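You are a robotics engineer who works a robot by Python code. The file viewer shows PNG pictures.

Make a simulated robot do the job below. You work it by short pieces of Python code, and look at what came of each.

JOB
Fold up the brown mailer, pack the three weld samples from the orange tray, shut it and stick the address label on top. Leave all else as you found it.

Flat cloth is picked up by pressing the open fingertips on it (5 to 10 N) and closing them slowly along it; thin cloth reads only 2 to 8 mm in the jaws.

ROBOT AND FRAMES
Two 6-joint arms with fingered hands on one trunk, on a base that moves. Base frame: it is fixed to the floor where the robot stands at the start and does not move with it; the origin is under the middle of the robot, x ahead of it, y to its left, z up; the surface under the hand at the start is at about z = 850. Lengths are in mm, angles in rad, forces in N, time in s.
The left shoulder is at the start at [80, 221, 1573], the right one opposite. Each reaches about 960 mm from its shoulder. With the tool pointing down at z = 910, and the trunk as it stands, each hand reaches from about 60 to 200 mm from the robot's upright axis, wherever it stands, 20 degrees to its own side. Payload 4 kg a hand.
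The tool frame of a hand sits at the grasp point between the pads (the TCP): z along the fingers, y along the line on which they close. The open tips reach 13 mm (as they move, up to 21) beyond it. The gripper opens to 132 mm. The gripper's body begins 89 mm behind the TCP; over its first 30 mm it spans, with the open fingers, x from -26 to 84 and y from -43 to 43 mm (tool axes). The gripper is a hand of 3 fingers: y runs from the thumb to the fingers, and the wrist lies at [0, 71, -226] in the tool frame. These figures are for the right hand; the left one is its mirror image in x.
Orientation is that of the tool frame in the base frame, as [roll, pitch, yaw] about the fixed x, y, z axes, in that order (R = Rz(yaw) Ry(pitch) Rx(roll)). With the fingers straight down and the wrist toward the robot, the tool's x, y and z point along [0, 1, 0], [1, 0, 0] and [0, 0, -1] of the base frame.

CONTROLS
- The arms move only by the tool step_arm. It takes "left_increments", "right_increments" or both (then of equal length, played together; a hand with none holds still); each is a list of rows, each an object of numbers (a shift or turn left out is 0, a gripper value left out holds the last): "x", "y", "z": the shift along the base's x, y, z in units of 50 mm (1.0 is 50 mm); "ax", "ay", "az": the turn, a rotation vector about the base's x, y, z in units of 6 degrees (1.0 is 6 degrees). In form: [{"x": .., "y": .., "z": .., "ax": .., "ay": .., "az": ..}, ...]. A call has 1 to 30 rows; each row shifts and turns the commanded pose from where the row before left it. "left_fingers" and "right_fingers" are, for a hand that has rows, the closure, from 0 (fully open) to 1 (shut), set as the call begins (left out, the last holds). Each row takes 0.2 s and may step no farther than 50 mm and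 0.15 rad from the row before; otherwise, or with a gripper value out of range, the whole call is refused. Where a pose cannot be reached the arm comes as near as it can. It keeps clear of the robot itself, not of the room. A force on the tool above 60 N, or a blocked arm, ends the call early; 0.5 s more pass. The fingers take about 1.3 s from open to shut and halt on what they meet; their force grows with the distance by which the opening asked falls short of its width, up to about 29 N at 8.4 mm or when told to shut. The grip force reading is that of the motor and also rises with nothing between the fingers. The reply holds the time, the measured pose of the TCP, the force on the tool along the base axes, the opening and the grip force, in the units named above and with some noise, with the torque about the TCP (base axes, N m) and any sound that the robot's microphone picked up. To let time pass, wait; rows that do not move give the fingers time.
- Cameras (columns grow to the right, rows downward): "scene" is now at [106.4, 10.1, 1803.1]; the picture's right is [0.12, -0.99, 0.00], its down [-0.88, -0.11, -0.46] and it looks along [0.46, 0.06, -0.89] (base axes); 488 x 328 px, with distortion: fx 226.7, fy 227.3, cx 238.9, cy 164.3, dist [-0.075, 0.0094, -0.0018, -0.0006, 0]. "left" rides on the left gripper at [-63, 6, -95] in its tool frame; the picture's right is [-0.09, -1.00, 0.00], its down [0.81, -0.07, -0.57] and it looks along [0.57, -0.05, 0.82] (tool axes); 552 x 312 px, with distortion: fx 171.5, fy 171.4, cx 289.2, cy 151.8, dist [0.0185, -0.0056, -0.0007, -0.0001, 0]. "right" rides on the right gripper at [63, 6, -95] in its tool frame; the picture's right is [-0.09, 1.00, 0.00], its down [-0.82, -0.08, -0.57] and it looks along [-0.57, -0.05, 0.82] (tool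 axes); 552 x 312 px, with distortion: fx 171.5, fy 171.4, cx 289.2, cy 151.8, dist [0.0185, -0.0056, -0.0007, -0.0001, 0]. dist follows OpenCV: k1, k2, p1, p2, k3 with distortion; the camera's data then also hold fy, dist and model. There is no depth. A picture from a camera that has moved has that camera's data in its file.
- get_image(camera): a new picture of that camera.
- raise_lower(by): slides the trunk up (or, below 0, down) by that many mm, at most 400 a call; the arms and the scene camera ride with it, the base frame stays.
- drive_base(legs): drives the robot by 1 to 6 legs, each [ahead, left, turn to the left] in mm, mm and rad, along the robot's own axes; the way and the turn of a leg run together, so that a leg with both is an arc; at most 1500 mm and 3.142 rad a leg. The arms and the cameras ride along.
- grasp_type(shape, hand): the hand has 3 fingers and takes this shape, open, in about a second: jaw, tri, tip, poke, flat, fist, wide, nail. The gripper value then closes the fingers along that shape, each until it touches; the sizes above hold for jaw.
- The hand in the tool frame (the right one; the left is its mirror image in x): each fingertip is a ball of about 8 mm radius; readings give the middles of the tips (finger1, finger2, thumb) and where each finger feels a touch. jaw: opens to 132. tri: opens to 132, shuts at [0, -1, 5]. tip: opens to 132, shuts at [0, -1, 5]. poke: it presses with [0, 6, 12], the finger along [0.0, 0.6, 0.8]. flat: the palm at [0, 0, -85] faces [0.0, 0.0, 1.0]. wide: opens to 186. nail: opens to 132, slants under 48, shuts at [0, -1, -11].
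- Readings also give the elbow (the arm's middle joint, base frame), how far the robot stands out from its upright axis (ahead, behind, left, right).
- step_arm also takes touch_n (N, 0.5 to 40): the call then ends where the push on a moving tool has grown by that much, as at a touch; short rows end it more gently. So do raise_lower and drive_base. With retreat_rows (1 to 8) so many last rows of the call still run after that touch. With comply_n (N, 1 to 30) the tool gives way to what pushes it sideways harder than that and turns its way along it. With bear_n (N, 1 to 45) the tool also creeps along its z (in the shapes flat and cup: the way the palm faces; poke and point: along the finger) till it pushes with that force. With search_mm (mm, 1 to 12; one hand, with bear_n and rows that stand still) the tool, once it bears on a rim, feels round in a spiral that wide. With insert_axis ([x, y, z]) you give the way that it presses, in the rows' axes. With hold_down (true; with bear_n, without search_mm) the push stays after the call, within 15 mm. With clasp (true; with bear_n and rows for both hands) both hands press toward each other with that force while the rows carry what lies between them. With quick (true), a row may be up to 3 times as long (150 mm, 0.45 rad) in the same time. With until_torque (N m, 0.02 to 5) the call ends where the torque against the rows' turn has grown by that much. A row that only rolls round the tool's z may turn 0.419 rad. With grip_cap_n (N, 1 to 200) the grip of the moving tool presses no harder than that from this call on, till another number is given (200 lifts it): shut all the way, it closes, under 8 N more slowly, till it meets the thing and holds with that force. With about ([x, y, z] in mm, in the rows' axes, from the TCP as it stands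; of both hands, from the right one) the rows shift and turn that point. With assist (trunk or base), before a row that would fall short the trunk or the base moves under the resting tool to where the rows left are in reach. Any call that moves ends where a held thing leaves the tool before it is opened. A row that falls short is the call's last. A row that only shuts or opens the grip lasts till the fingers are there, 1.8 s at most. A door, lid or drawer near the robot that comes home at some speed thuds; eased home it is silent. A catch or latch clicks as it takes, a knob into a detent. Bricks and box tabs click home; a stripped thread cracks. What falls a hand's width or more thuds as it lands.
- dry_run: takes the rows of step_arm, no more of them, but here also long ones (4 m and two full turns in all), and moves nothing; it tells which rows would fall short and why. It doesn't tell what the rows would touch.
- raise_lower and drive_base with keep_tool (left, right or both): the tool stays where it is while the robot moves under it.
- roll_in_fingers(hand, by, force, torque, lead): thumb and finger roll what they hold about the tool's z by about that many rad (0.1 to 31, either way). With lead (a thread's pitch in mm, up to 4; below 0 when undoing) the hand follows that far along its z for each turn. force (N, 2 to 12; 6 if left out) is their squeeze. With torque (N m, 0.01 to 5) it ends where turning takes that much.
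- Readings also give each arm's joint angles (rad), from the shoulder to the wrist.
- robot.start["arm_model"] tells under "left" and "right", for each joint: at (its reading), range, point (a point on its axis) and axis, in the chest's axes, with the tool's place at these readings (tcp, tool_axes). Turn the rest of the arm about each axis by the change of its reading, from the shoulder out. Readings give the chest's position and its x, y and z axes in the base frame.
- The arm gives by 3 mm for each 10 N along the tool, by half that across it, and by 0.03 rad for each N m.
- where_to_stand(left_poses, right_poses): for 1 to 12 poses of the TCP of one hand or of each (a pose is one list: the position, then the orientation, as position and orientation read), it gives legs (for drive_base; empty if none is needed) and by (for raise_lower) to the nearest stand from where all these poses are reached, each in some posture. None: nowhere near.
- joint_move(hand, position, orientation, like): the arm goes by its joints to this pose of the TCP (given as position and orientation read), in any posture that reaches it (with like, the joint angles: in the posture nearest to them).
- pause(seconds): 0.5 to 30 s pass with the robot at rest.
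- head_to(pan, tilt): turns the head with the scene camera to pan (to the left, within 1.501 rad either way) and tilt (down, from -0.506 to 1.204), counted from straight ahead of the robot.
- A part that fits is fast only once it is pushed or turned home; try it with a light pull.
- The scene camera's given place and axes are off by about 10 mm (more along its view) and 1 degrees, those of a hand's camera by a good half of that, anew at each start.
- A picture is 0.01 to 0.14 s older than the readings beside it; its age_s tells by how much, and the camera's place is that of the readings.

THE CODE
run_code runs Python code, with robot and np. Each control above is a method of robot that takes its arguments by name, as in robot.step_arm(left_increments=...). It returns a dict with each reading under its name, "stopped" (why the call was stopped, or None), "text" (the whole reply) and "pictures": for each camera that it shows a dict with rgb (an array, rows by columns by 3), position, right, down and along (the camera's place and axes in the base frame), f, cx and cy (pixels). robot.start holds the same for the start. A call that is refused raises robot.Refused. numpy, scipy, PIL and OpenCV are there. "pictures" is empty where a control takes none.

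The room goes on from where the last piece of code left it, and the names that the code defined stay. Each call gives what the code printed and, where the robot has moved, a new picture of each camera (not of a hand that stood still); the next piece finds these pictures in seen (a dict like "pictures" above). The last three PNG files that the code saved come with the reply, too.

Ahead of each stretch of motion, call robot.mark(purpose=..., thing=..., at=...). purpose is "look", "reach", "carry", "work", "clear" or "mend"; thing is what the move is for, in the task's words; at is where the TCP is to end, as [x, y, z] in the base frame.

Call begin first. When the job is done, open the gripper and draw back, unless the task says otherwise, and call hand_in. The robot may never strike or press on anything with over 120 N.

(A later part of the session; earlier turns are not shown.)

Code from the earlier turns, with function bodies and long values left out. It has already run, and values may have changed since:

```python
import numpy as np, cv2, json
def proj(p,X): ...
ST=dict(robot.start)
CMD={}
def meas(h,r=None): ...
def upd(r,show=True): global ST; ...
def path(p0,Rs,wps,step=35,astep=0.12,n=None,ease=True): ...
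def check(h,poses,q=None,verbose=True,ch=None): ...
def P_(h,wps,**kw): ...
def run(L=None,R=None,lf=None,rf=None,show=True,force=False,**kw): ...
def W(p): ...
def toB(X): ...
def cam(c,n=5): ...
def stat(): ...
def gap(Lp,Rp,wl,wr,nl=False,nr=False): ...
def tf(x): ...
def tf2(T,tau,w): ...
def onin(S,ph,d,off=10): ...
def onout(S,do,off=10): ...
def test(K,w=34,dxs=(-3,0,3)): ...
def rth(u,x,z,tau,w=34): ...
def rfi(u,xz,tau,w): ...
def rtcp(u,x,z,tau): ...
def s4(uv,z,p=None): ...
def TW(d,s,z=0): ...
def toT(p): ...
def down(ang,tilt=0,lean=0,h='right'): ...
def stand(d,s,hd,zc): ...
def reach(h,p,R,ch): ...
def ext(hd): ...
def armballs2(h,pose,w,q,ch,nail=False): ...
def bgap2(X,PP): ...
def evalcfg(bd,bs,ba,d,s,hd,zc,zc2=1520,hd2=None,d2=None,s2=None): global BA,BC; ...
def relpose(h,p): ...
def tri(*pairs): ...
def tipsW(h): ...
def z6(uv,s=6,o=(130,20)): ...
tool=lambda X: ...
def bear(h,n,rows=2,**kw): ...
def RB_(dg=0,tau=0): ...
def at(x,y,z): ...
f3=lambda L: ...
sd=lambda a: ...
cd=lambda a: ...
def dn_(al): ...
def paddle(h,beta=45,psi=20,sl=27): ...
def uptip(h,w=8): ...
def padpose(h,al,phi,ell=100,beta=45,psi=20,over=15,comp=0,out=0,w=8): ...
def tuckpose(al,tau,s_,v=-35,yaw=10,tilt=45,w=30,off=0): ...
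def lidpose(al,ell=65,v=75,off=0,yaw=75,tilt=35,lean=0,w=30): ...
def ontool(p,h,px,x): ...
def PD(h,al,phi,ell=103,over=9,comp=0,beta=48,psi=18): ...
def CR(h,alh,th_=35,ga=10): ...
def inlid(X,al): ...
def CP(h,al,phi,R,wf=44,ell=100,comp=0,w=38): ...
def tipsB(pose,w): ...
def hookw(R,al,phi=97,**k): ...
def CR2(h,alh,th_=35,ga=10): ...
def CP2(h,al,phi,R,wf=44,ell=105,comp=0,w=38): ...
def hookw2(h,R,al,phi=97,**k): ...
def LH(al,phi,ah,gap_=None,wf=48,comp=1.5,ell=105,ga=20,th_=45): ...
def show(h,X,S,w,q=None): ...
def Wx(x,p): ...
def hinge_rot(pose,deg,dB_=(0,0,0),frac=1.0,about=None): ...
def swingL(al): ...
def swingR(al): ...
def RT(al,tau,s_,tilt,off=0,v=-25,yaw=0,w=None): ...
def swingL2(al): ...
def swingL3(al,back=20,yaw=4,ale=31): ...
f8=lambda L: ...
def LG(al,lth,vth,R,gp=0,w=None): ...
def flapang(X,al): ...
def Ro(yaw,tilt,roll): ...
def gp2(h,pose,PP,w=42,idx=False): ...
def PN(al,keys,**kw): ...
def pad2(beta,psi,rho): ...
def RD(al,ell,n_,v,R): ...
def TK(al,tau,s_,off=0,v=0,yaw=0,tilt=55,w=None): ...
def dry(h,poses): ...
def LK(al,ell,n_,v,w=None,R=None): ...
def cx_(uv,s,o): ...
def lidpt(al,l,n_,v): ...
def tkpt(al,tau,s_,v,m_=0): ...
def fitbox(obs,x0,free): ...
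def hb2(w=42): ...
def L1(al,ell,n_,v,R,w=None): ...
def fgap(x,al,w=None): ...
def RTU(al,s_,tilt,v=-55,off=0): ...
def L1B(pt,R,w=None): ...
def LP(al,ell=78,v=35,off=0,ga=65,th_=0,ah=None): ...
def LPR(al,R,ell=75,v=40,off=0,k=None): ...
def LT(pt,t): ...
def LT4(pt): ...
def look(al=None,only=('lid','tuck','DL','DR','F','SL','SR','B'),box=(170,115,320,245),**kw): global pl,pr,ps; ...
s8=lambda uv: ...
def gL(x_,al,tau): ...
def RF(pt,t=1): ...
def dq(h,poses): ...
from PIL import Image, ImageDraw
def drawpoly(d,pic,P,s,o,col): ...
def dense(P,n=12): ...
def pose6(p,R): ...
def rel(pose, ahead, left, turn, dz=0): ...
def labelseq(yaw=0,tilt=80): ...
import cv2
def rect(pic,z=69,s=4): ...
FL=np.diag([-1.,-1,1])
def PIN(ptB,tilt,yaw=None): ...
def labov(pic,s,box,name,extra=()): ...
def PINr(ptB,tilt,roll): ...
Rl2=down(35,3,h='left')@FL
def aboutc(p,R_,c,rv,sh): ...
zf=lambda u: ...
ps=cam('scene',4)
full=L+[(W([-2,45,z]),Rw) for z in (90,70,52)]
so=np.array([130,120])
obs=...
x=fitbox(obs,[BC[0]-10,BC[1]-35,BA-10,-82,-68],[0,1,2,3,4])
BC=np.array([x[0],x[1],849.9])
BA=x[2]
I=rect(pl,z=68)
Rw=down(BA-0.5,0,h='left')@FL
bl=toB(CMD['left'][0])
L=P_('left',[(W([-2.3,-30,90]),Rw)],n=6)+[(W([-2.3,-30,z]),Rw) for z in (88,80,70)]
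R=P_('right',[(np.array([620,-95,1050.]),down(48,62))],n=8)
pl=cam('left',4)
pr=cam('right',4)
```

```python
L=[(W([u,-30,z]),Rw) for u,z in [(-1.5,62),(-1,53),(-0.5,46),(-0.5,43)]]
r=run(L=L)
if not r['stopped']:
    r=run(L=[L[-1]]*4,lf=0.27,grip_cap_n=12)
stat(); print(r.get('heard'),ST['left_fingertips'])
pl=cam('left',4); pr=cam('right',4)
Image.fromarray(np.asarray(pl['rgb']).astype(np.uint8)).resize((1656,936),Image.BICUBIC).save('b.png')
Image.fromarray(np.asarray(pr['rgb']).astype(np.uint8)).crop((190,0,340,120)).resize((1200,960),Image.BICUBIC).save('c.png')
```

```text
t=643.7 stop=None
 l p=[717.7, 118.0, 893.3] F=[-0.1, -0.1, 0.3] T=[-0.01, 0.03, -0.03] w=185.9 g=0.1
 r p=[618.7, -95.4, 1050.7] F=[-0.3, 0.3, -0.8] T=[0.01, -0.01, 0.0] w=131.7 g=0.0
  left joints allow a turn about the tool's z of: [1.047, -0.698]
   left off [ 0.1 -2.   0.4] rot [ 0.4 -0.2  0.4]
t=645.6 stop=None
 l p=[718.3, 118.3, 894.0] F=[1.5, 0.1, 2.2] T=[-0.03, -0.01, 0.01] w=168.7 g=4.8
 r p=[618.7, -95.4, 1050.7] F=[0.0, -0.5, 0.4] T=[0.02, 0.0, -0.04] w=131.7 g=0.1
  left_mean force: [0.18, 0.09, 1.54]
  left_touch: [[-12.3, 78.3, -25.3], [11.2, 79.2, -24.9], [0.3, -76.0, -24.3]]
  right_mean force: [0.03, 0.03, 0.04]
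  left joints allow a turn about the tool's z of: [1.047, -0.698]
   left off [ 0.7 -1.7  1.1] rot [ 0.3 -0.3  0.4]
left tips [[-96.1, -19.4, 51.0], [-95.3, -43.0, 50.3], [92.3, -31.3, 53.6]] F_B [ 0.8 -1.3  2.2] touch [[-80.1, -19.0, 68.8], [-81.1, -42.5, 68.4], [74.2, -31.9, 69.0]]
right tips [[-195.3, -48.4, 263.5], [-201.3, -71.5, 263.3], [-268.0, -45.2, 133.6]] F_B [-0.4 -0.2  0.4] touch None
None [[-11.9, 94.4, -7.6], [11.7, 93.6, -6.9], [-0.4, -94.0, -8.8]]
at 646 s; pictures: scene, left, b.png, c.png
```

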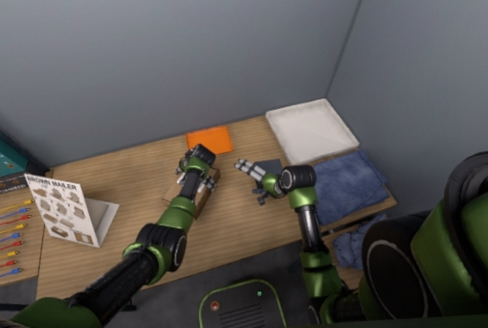

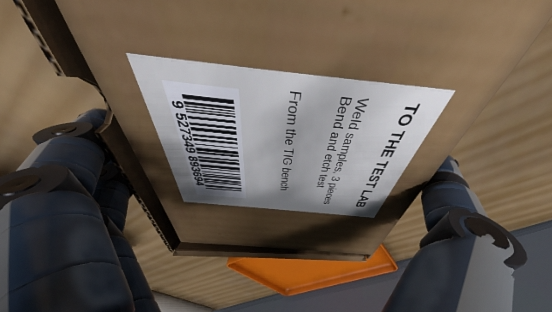

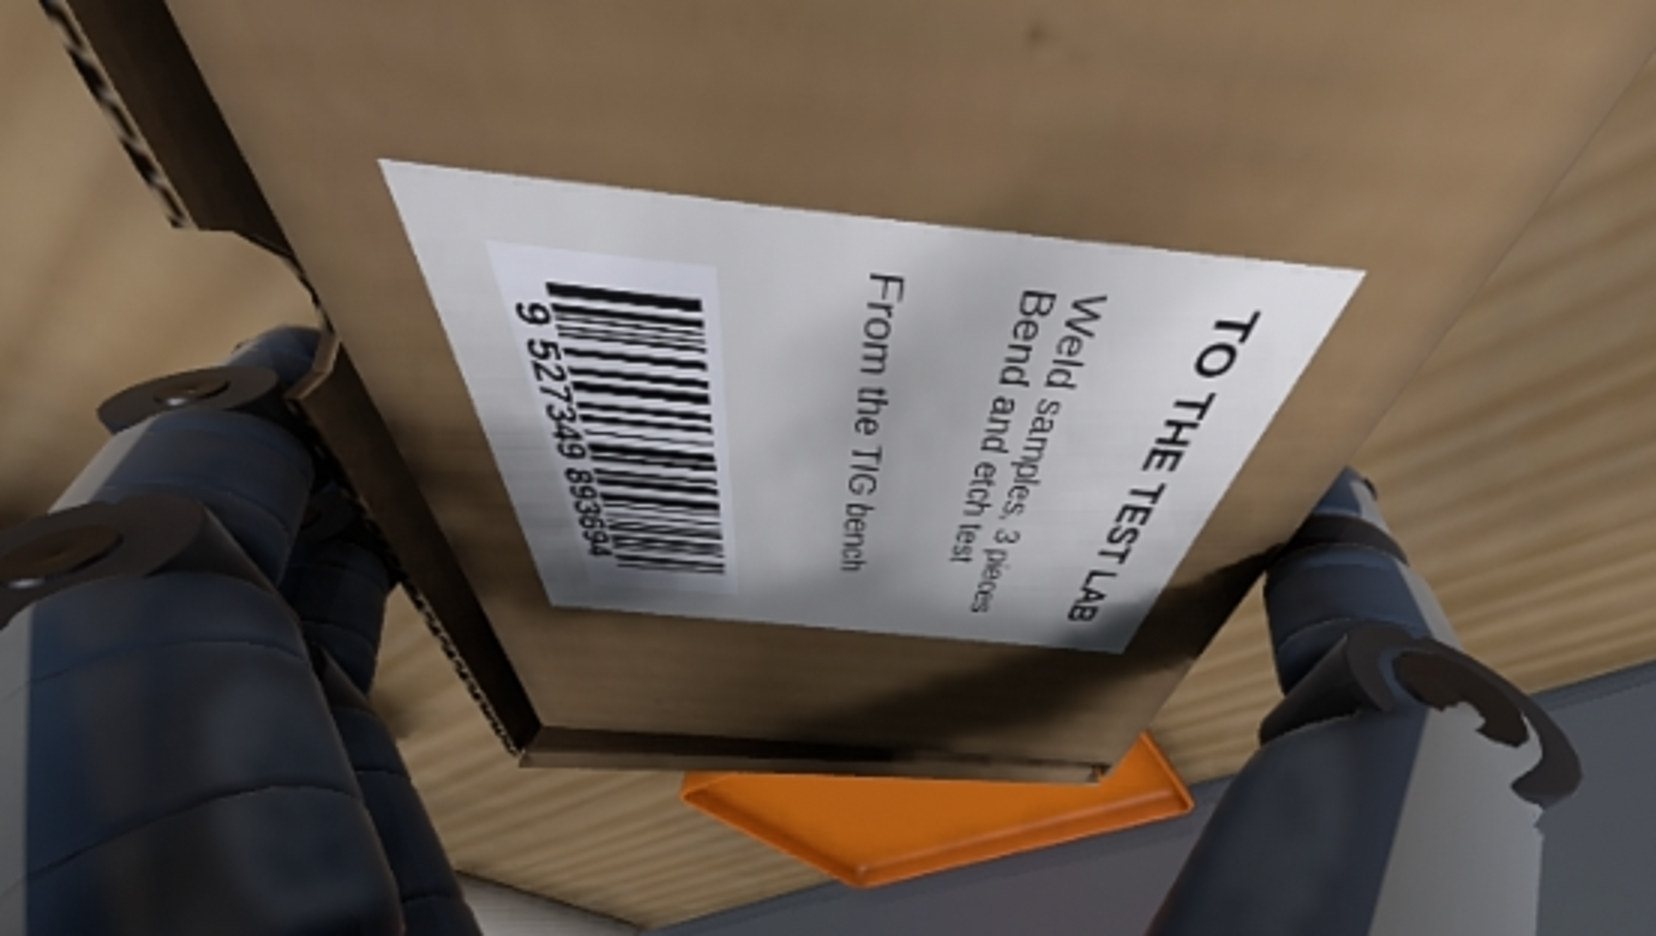

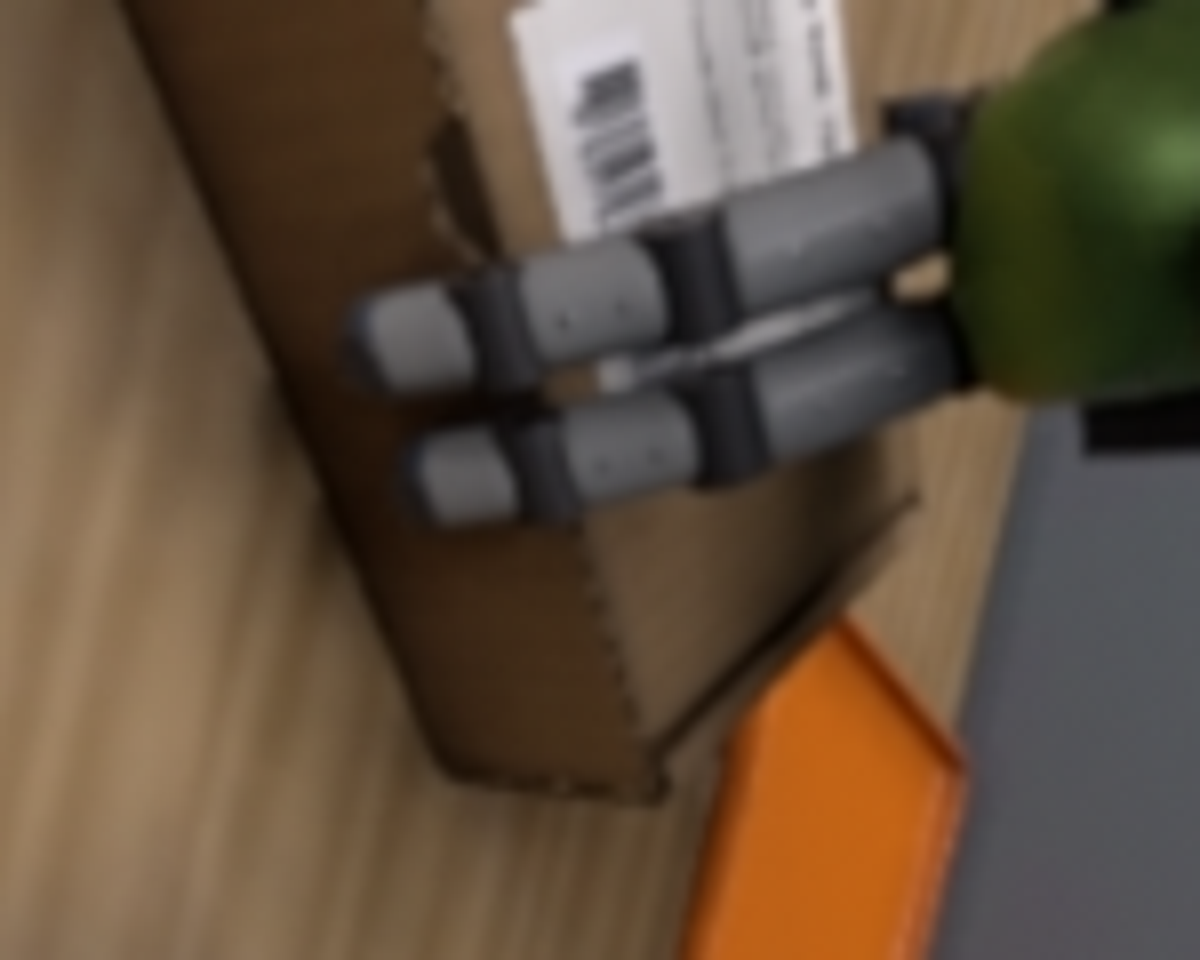

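```python
r=run(L=[CMD['left']]*3,lf=0.6,grip_cap_n=15)
stat(); print(r.get('heard'),ST['left_fingertips'])
pl=cam('left',4); pr=cam('right',4)
Image.fromarray(np.asarray(pl['rgb']).astype(np.uint8)).resize((1656,936),Image.BICUBIC).save('b.png')
```

```text
t=646.8 stop=None
 l p=[718.3, 118.1, 894.5] F=[0.0, 1.4, 2.5] T=[-0.07, 0.04, -0.01] w=168.8 g=5.3
 r p=[618.6, -95.4, 1050.7] F=[0.5, -0.3, 0.2] T=[-0.02, -0.03, 0.02] w=131.7 g=0.1
  left_mean force: [0.36, 0.48, 2.69]
  left_touch: [[-12.3, 77.7, -25.0], [12.4, 77.6, -24.1], [-0.5, -76.3, -24.8]]
  right_mean force: [0.05, 0.15, -0.02]
  left joints allow a turn about the tool's z of: [1.047, -0.698]
   left off [ 0.7 -1.9  1.6] rot [ 0.  -0.1  0.5]
left tips [[-94.0, -19.9, 50.6], [-93.9, -43.2, 49.4], [90.2, -31.2, 52.0]] F_B [1.2 0.7 2.5] touch [[-79.6, -19.2, 69.5], [-79.5, -43.9, 68.6], [74.4, -31.1, 69.5]]
right tips [[-195.3, -48.3, 263.5], [-201.4, -71.4, 263.3], [-268.0, -45.2, 133.6]] F_B [-0.  -0.6  0.2] touch None
None [[-11.6, 92.2, -6.2], [11.7, 92.1, -4.9], [-0.4, -92.0, -7.3]]
at 647 s; pictures: scene, b.png
```

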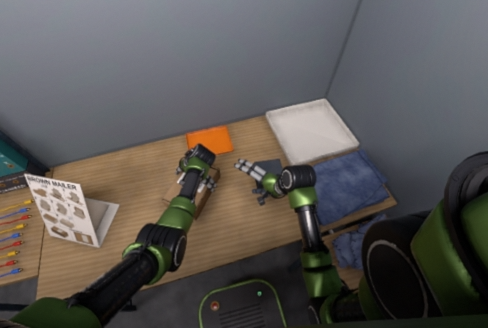

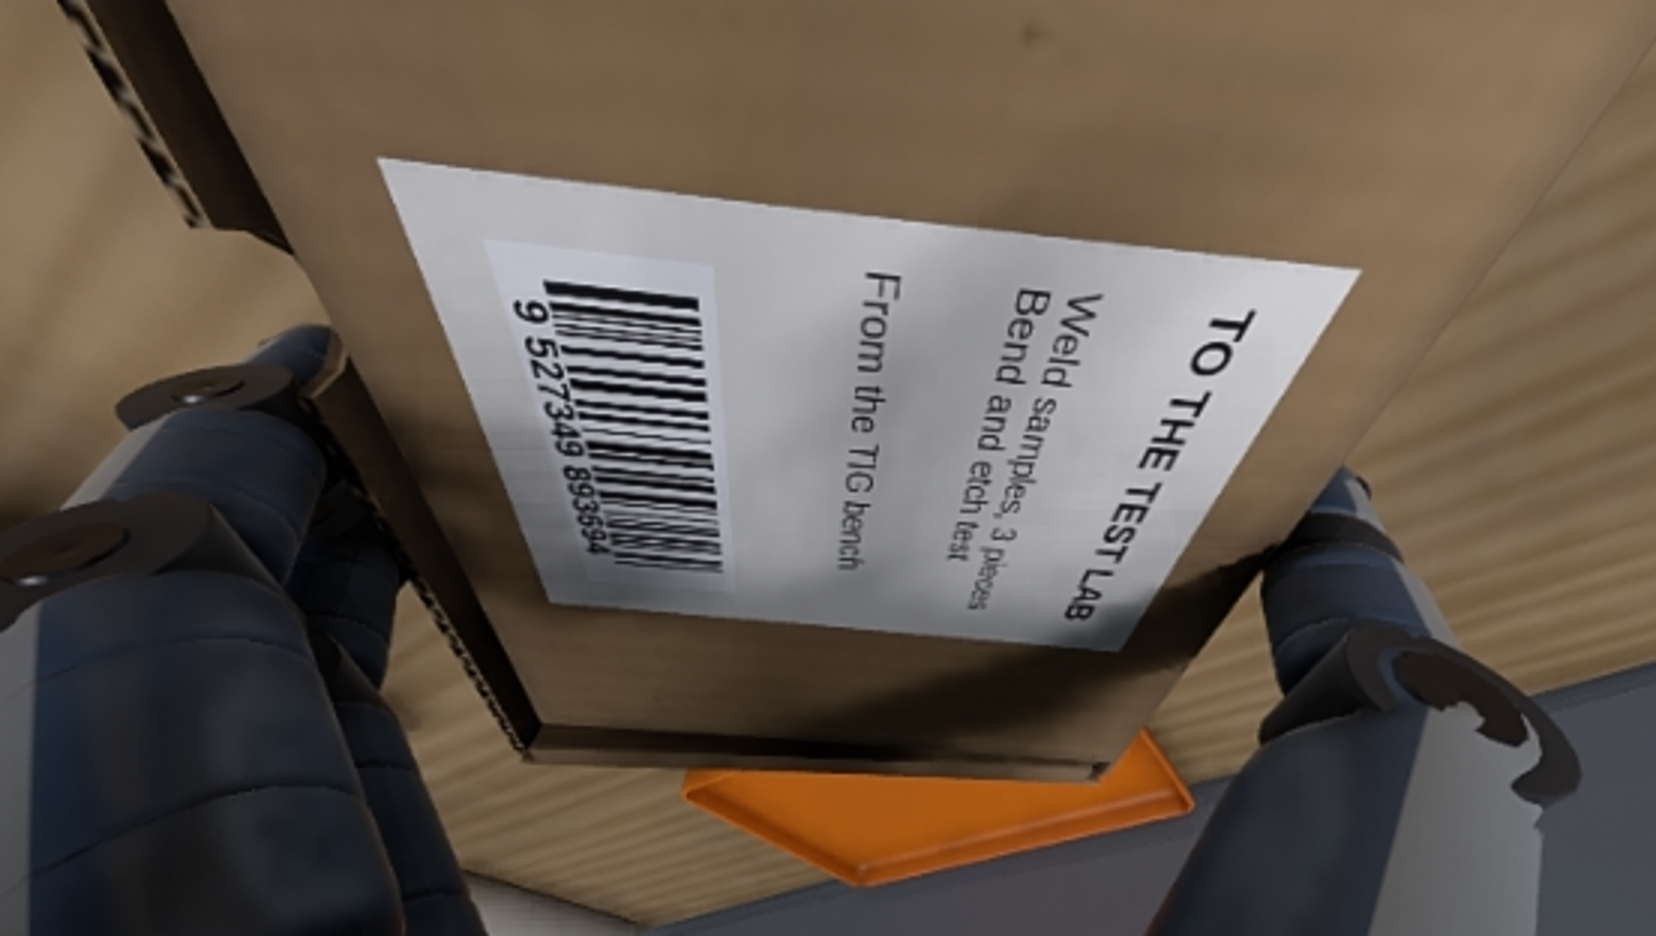

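```python
p,R_=CMD['left']
L=[(p,R_),(p,R_),(p+[0,0,6],R_),(p+[0,0,20],R_),(p+[0,0,42],R_),(p+[0,0,68],R_)]
L+=path(*L[-1],[(np.array([660,165,1030.]),R_),(np.array([560,225,1070.]),down(50,10,h='left')@FL)],n=7)
print(dq('left',L),check('left',L,verbose=False)[1:],min(gap(L,None,132,132)))
robot.mark(purpose='clear',thing='mailer',at=L[-1][0].tolist())
r=run(L=L,lf=0.0,grip_cap_n=200)
print(r.get('heard'))
ps=cam('scene',6); pl=cam('left',4); pr=cam('right',4)
Image.fromarray(np.asarray(ps['rgb']).astype(np.uint8)).crop((140,115,300,235)).resize((1280,960),Image.BICUBIC).save('a.png')
Image.fromarray(np.asarray(pl['rgb']).astype(np.uint8)).resize((1656,936),Image.BICUBIC).save('b.png')
Image.fromarray(np.asarray(pr['rgb']).astype(np.uint8)).crop((190,0,340,120)).resize((1200,960),Image.BICUBIC).save('c.png')
```

```text
every row is in reach ([], np.float64(0.38265013813844884)) 58
t=650.9 stop=None
 l p=[559.5, 223.9, 1073.2] F=[-0.3, -0.9, 0.2] T=[-0.01, 0.0, -0.01] w=183.8 g=0.1
 r p=[618.8, -95.6, 1051.4] F=[0.4, 0.0, 0.0] T=[0.01, -0.06, 0.02] w=131.7 g=0.1
  left joints allow a turn about the tool's z of: [0.698, -0.698]
   left off [-0.5 -1.1  3.2] rot [-0.3 -0.6  0.1]
None
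at 651 s; pictures: scene, left, a.png, b.png, c.png
```

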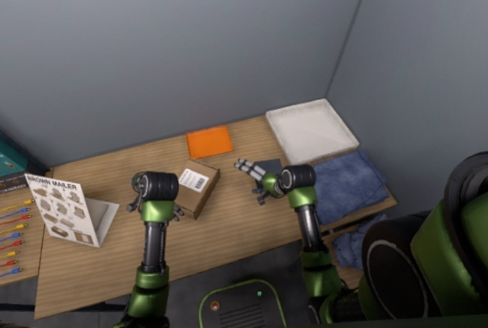

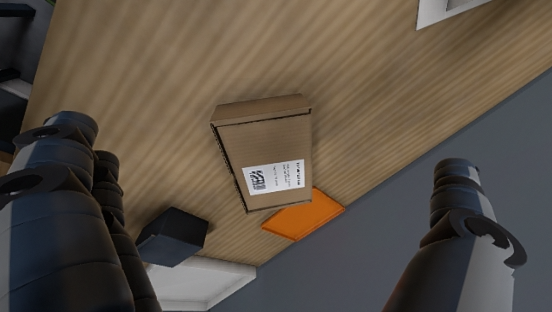

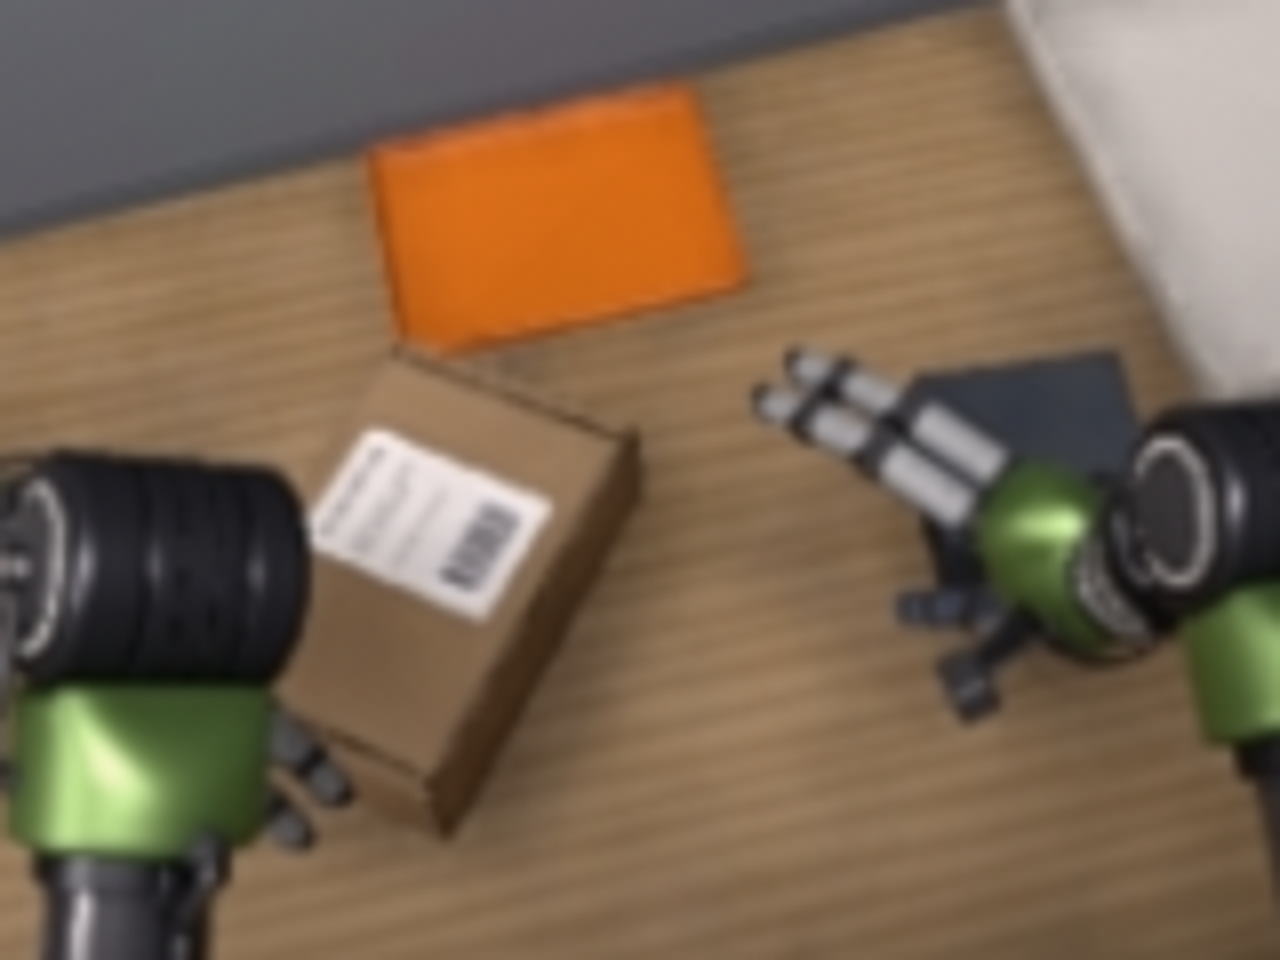

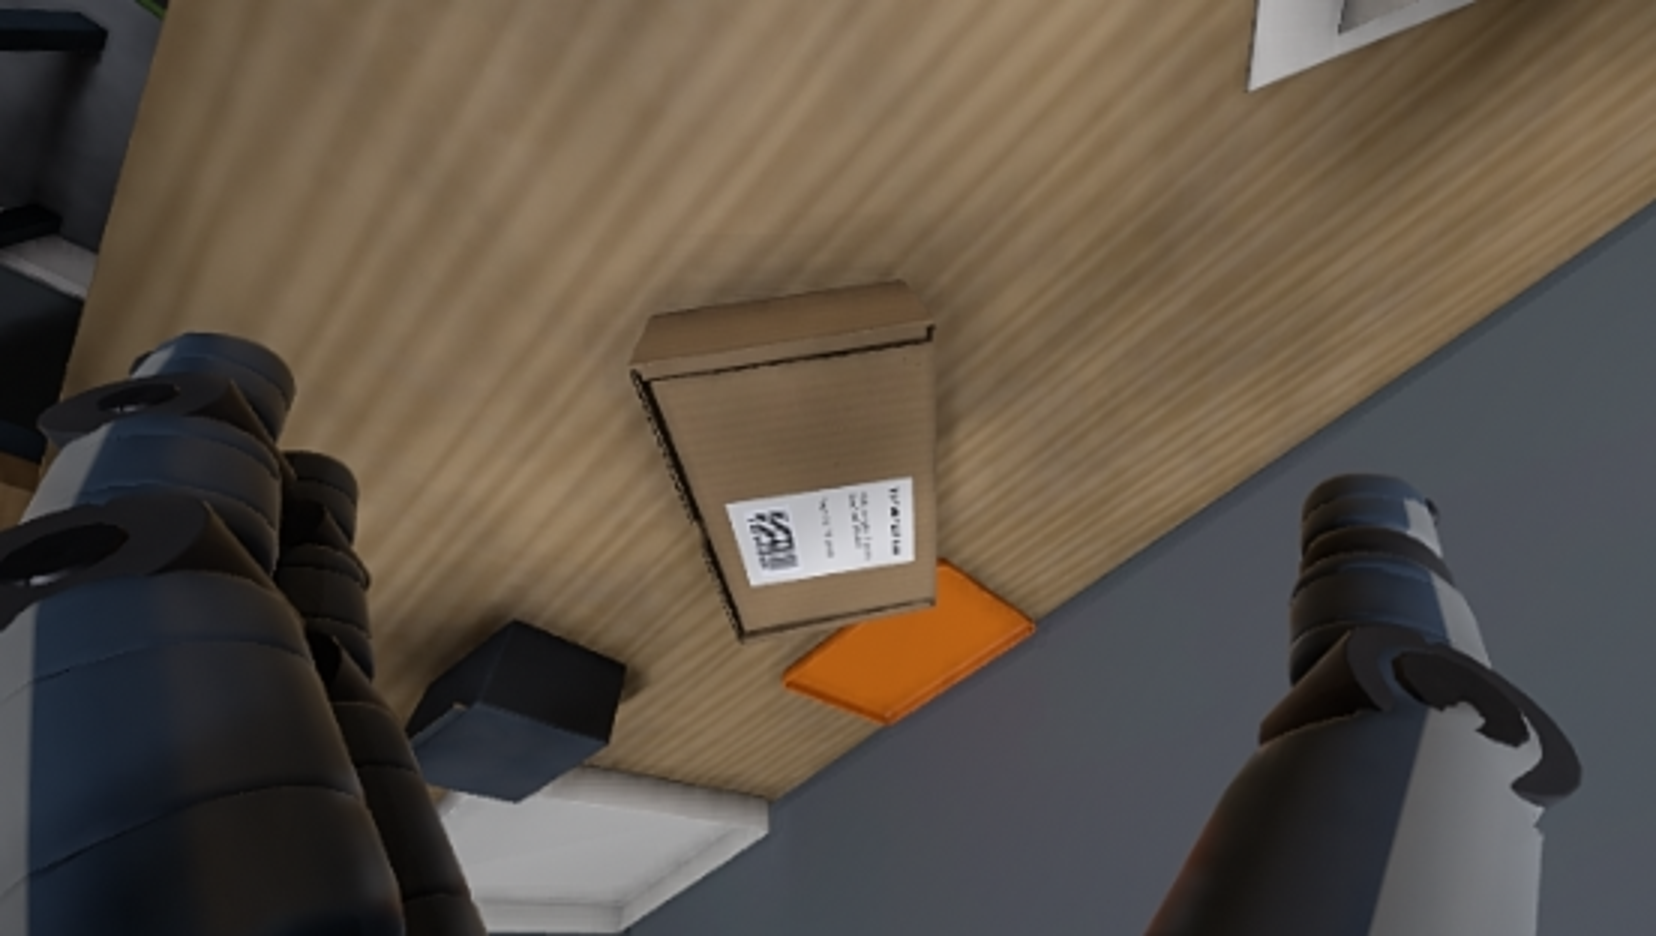

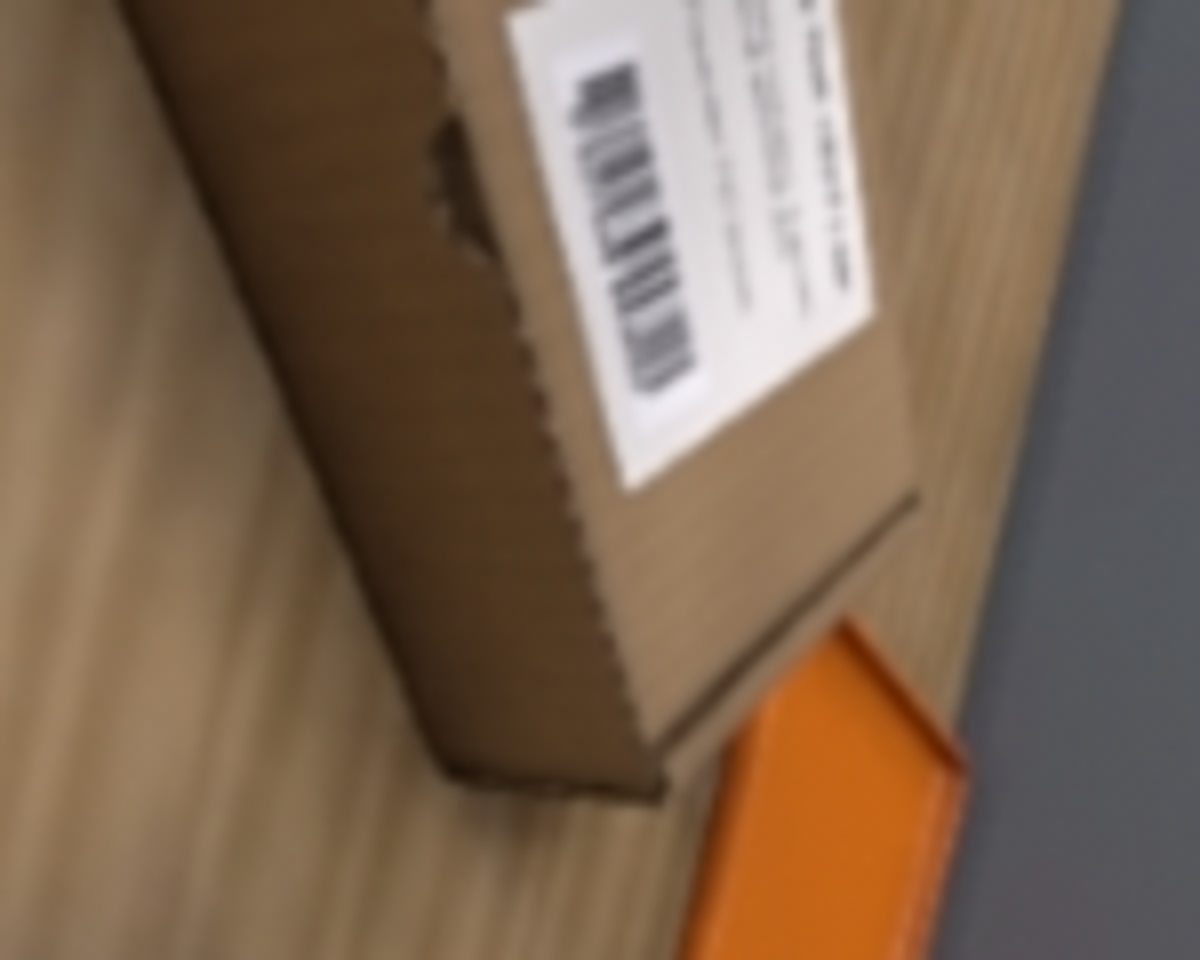

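```python
I0=np.asarray(pr['rgb']).astype(float); J0=np.asarray(pl['rgb']).astype(float)
r=upd(robot.pause(seconds=6)); print(r.get('heard'))
ps=cam('scene',6); pl=cam('left',4); pr=cam('right',4)
Image.fromarray(np.hstack([I0[0:120,190:340],np.asarray(pr['rgb'])[0:120,190:340]]).astype(np.uint8)).resize((1500,600),Image.BICUBIC).save('c.png')
p0_=robot.start['pictures']['scene']
def plan(pic,z=852):
    xs=np.arange(1200,300,-1.5); ys=np.arange(950,-850,-1.5); X,Y=np.meshgrid(xs,ys,indexing='ij')
    uv=proj(pic,np.stack([X.ravel(),Y.ravel(),np.full(X.size,z)],1)).reshape(*X.shape,2).astype(np.float32)
    return cv2.remap(np.asarray(pic['rgb']).astype(np.float32),uv[...,0],uv[...,1],cv2.INTER_CUBIC)
try:
    Image.fromarray(np.clip(np.vstack([plan(p0_),plan(ps)]),0,255).astype(np.uint8)).save('a.png')
except Exception as e: print(e)
I=rect(pl,z=68); Image.fromarray(np.clip(I*1.2,0,255).astype(np.uint8)).save('b.png')
```

```text
t=656.9 stop=None
 l p=[559.2, 223.9, 1073.2] F=[0.3, 0.1, 0.6] T=[0.02, 0.03, -0.03] w=183.8 g=0.0
 r p=[618.5, -95.6, 1051.4] F=[-0.1, -0.1, 0.3] T=[-0.01, 0.02, -0.02] w=131.7 g=0.0
  left_mean force: [0.06, 0.02, 0.11]
  right_mean force: [-0.02, -0.03, 0.03]
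None
at 657 s; pictures: scene, c.png, a.png, b.png
```

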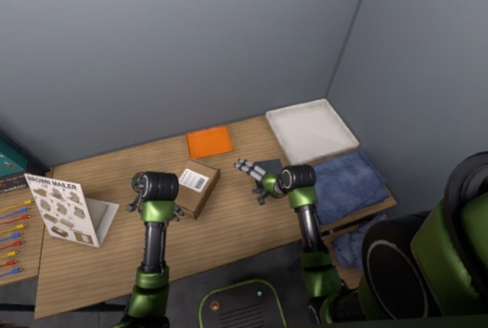

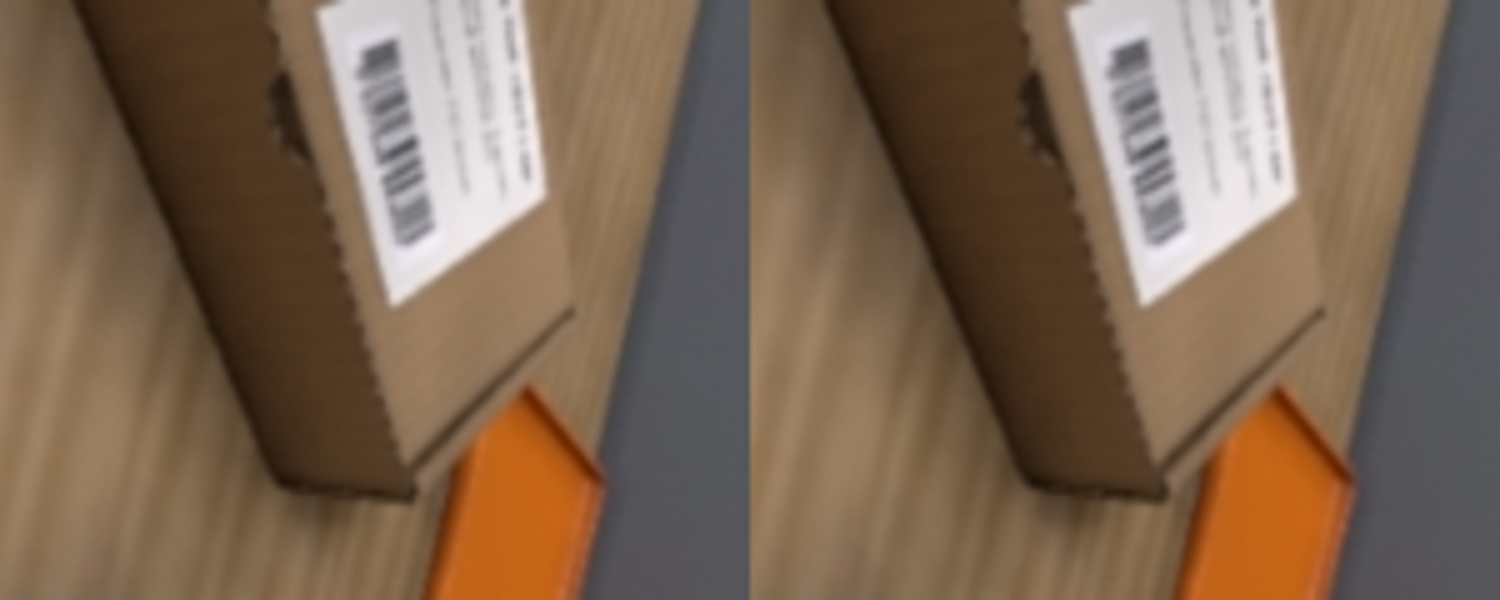

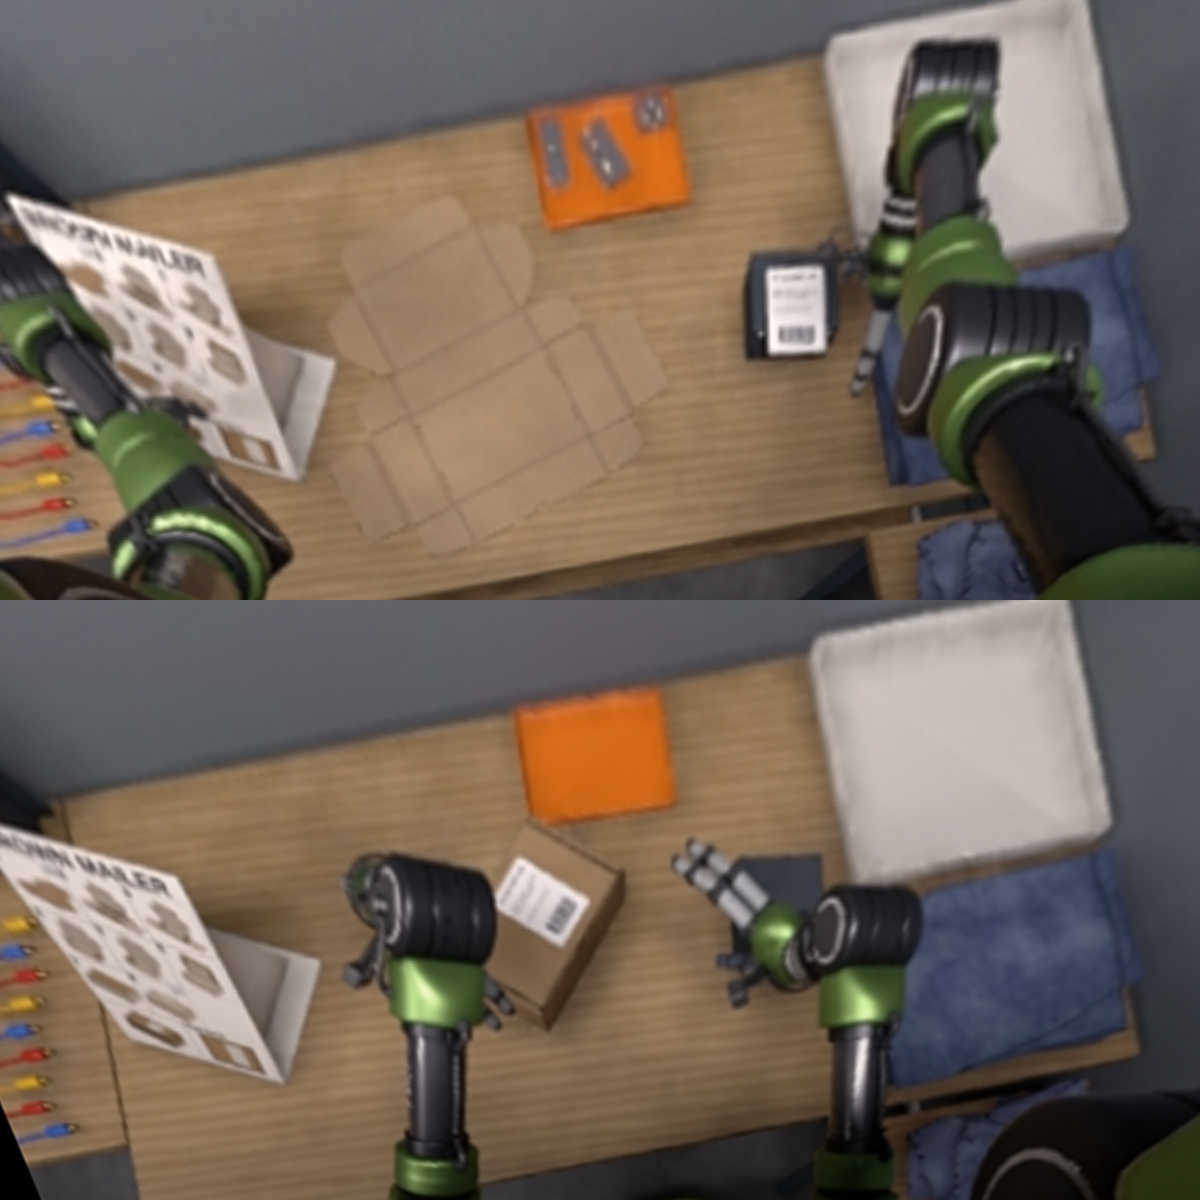

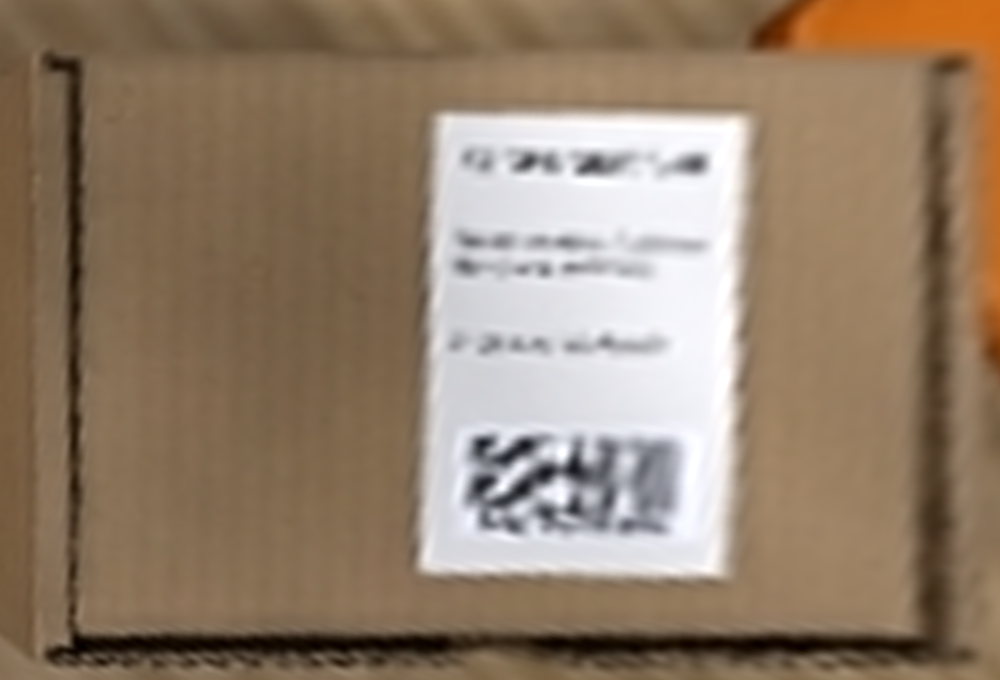

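Request:
hand_in()

```text
Handed in.
```

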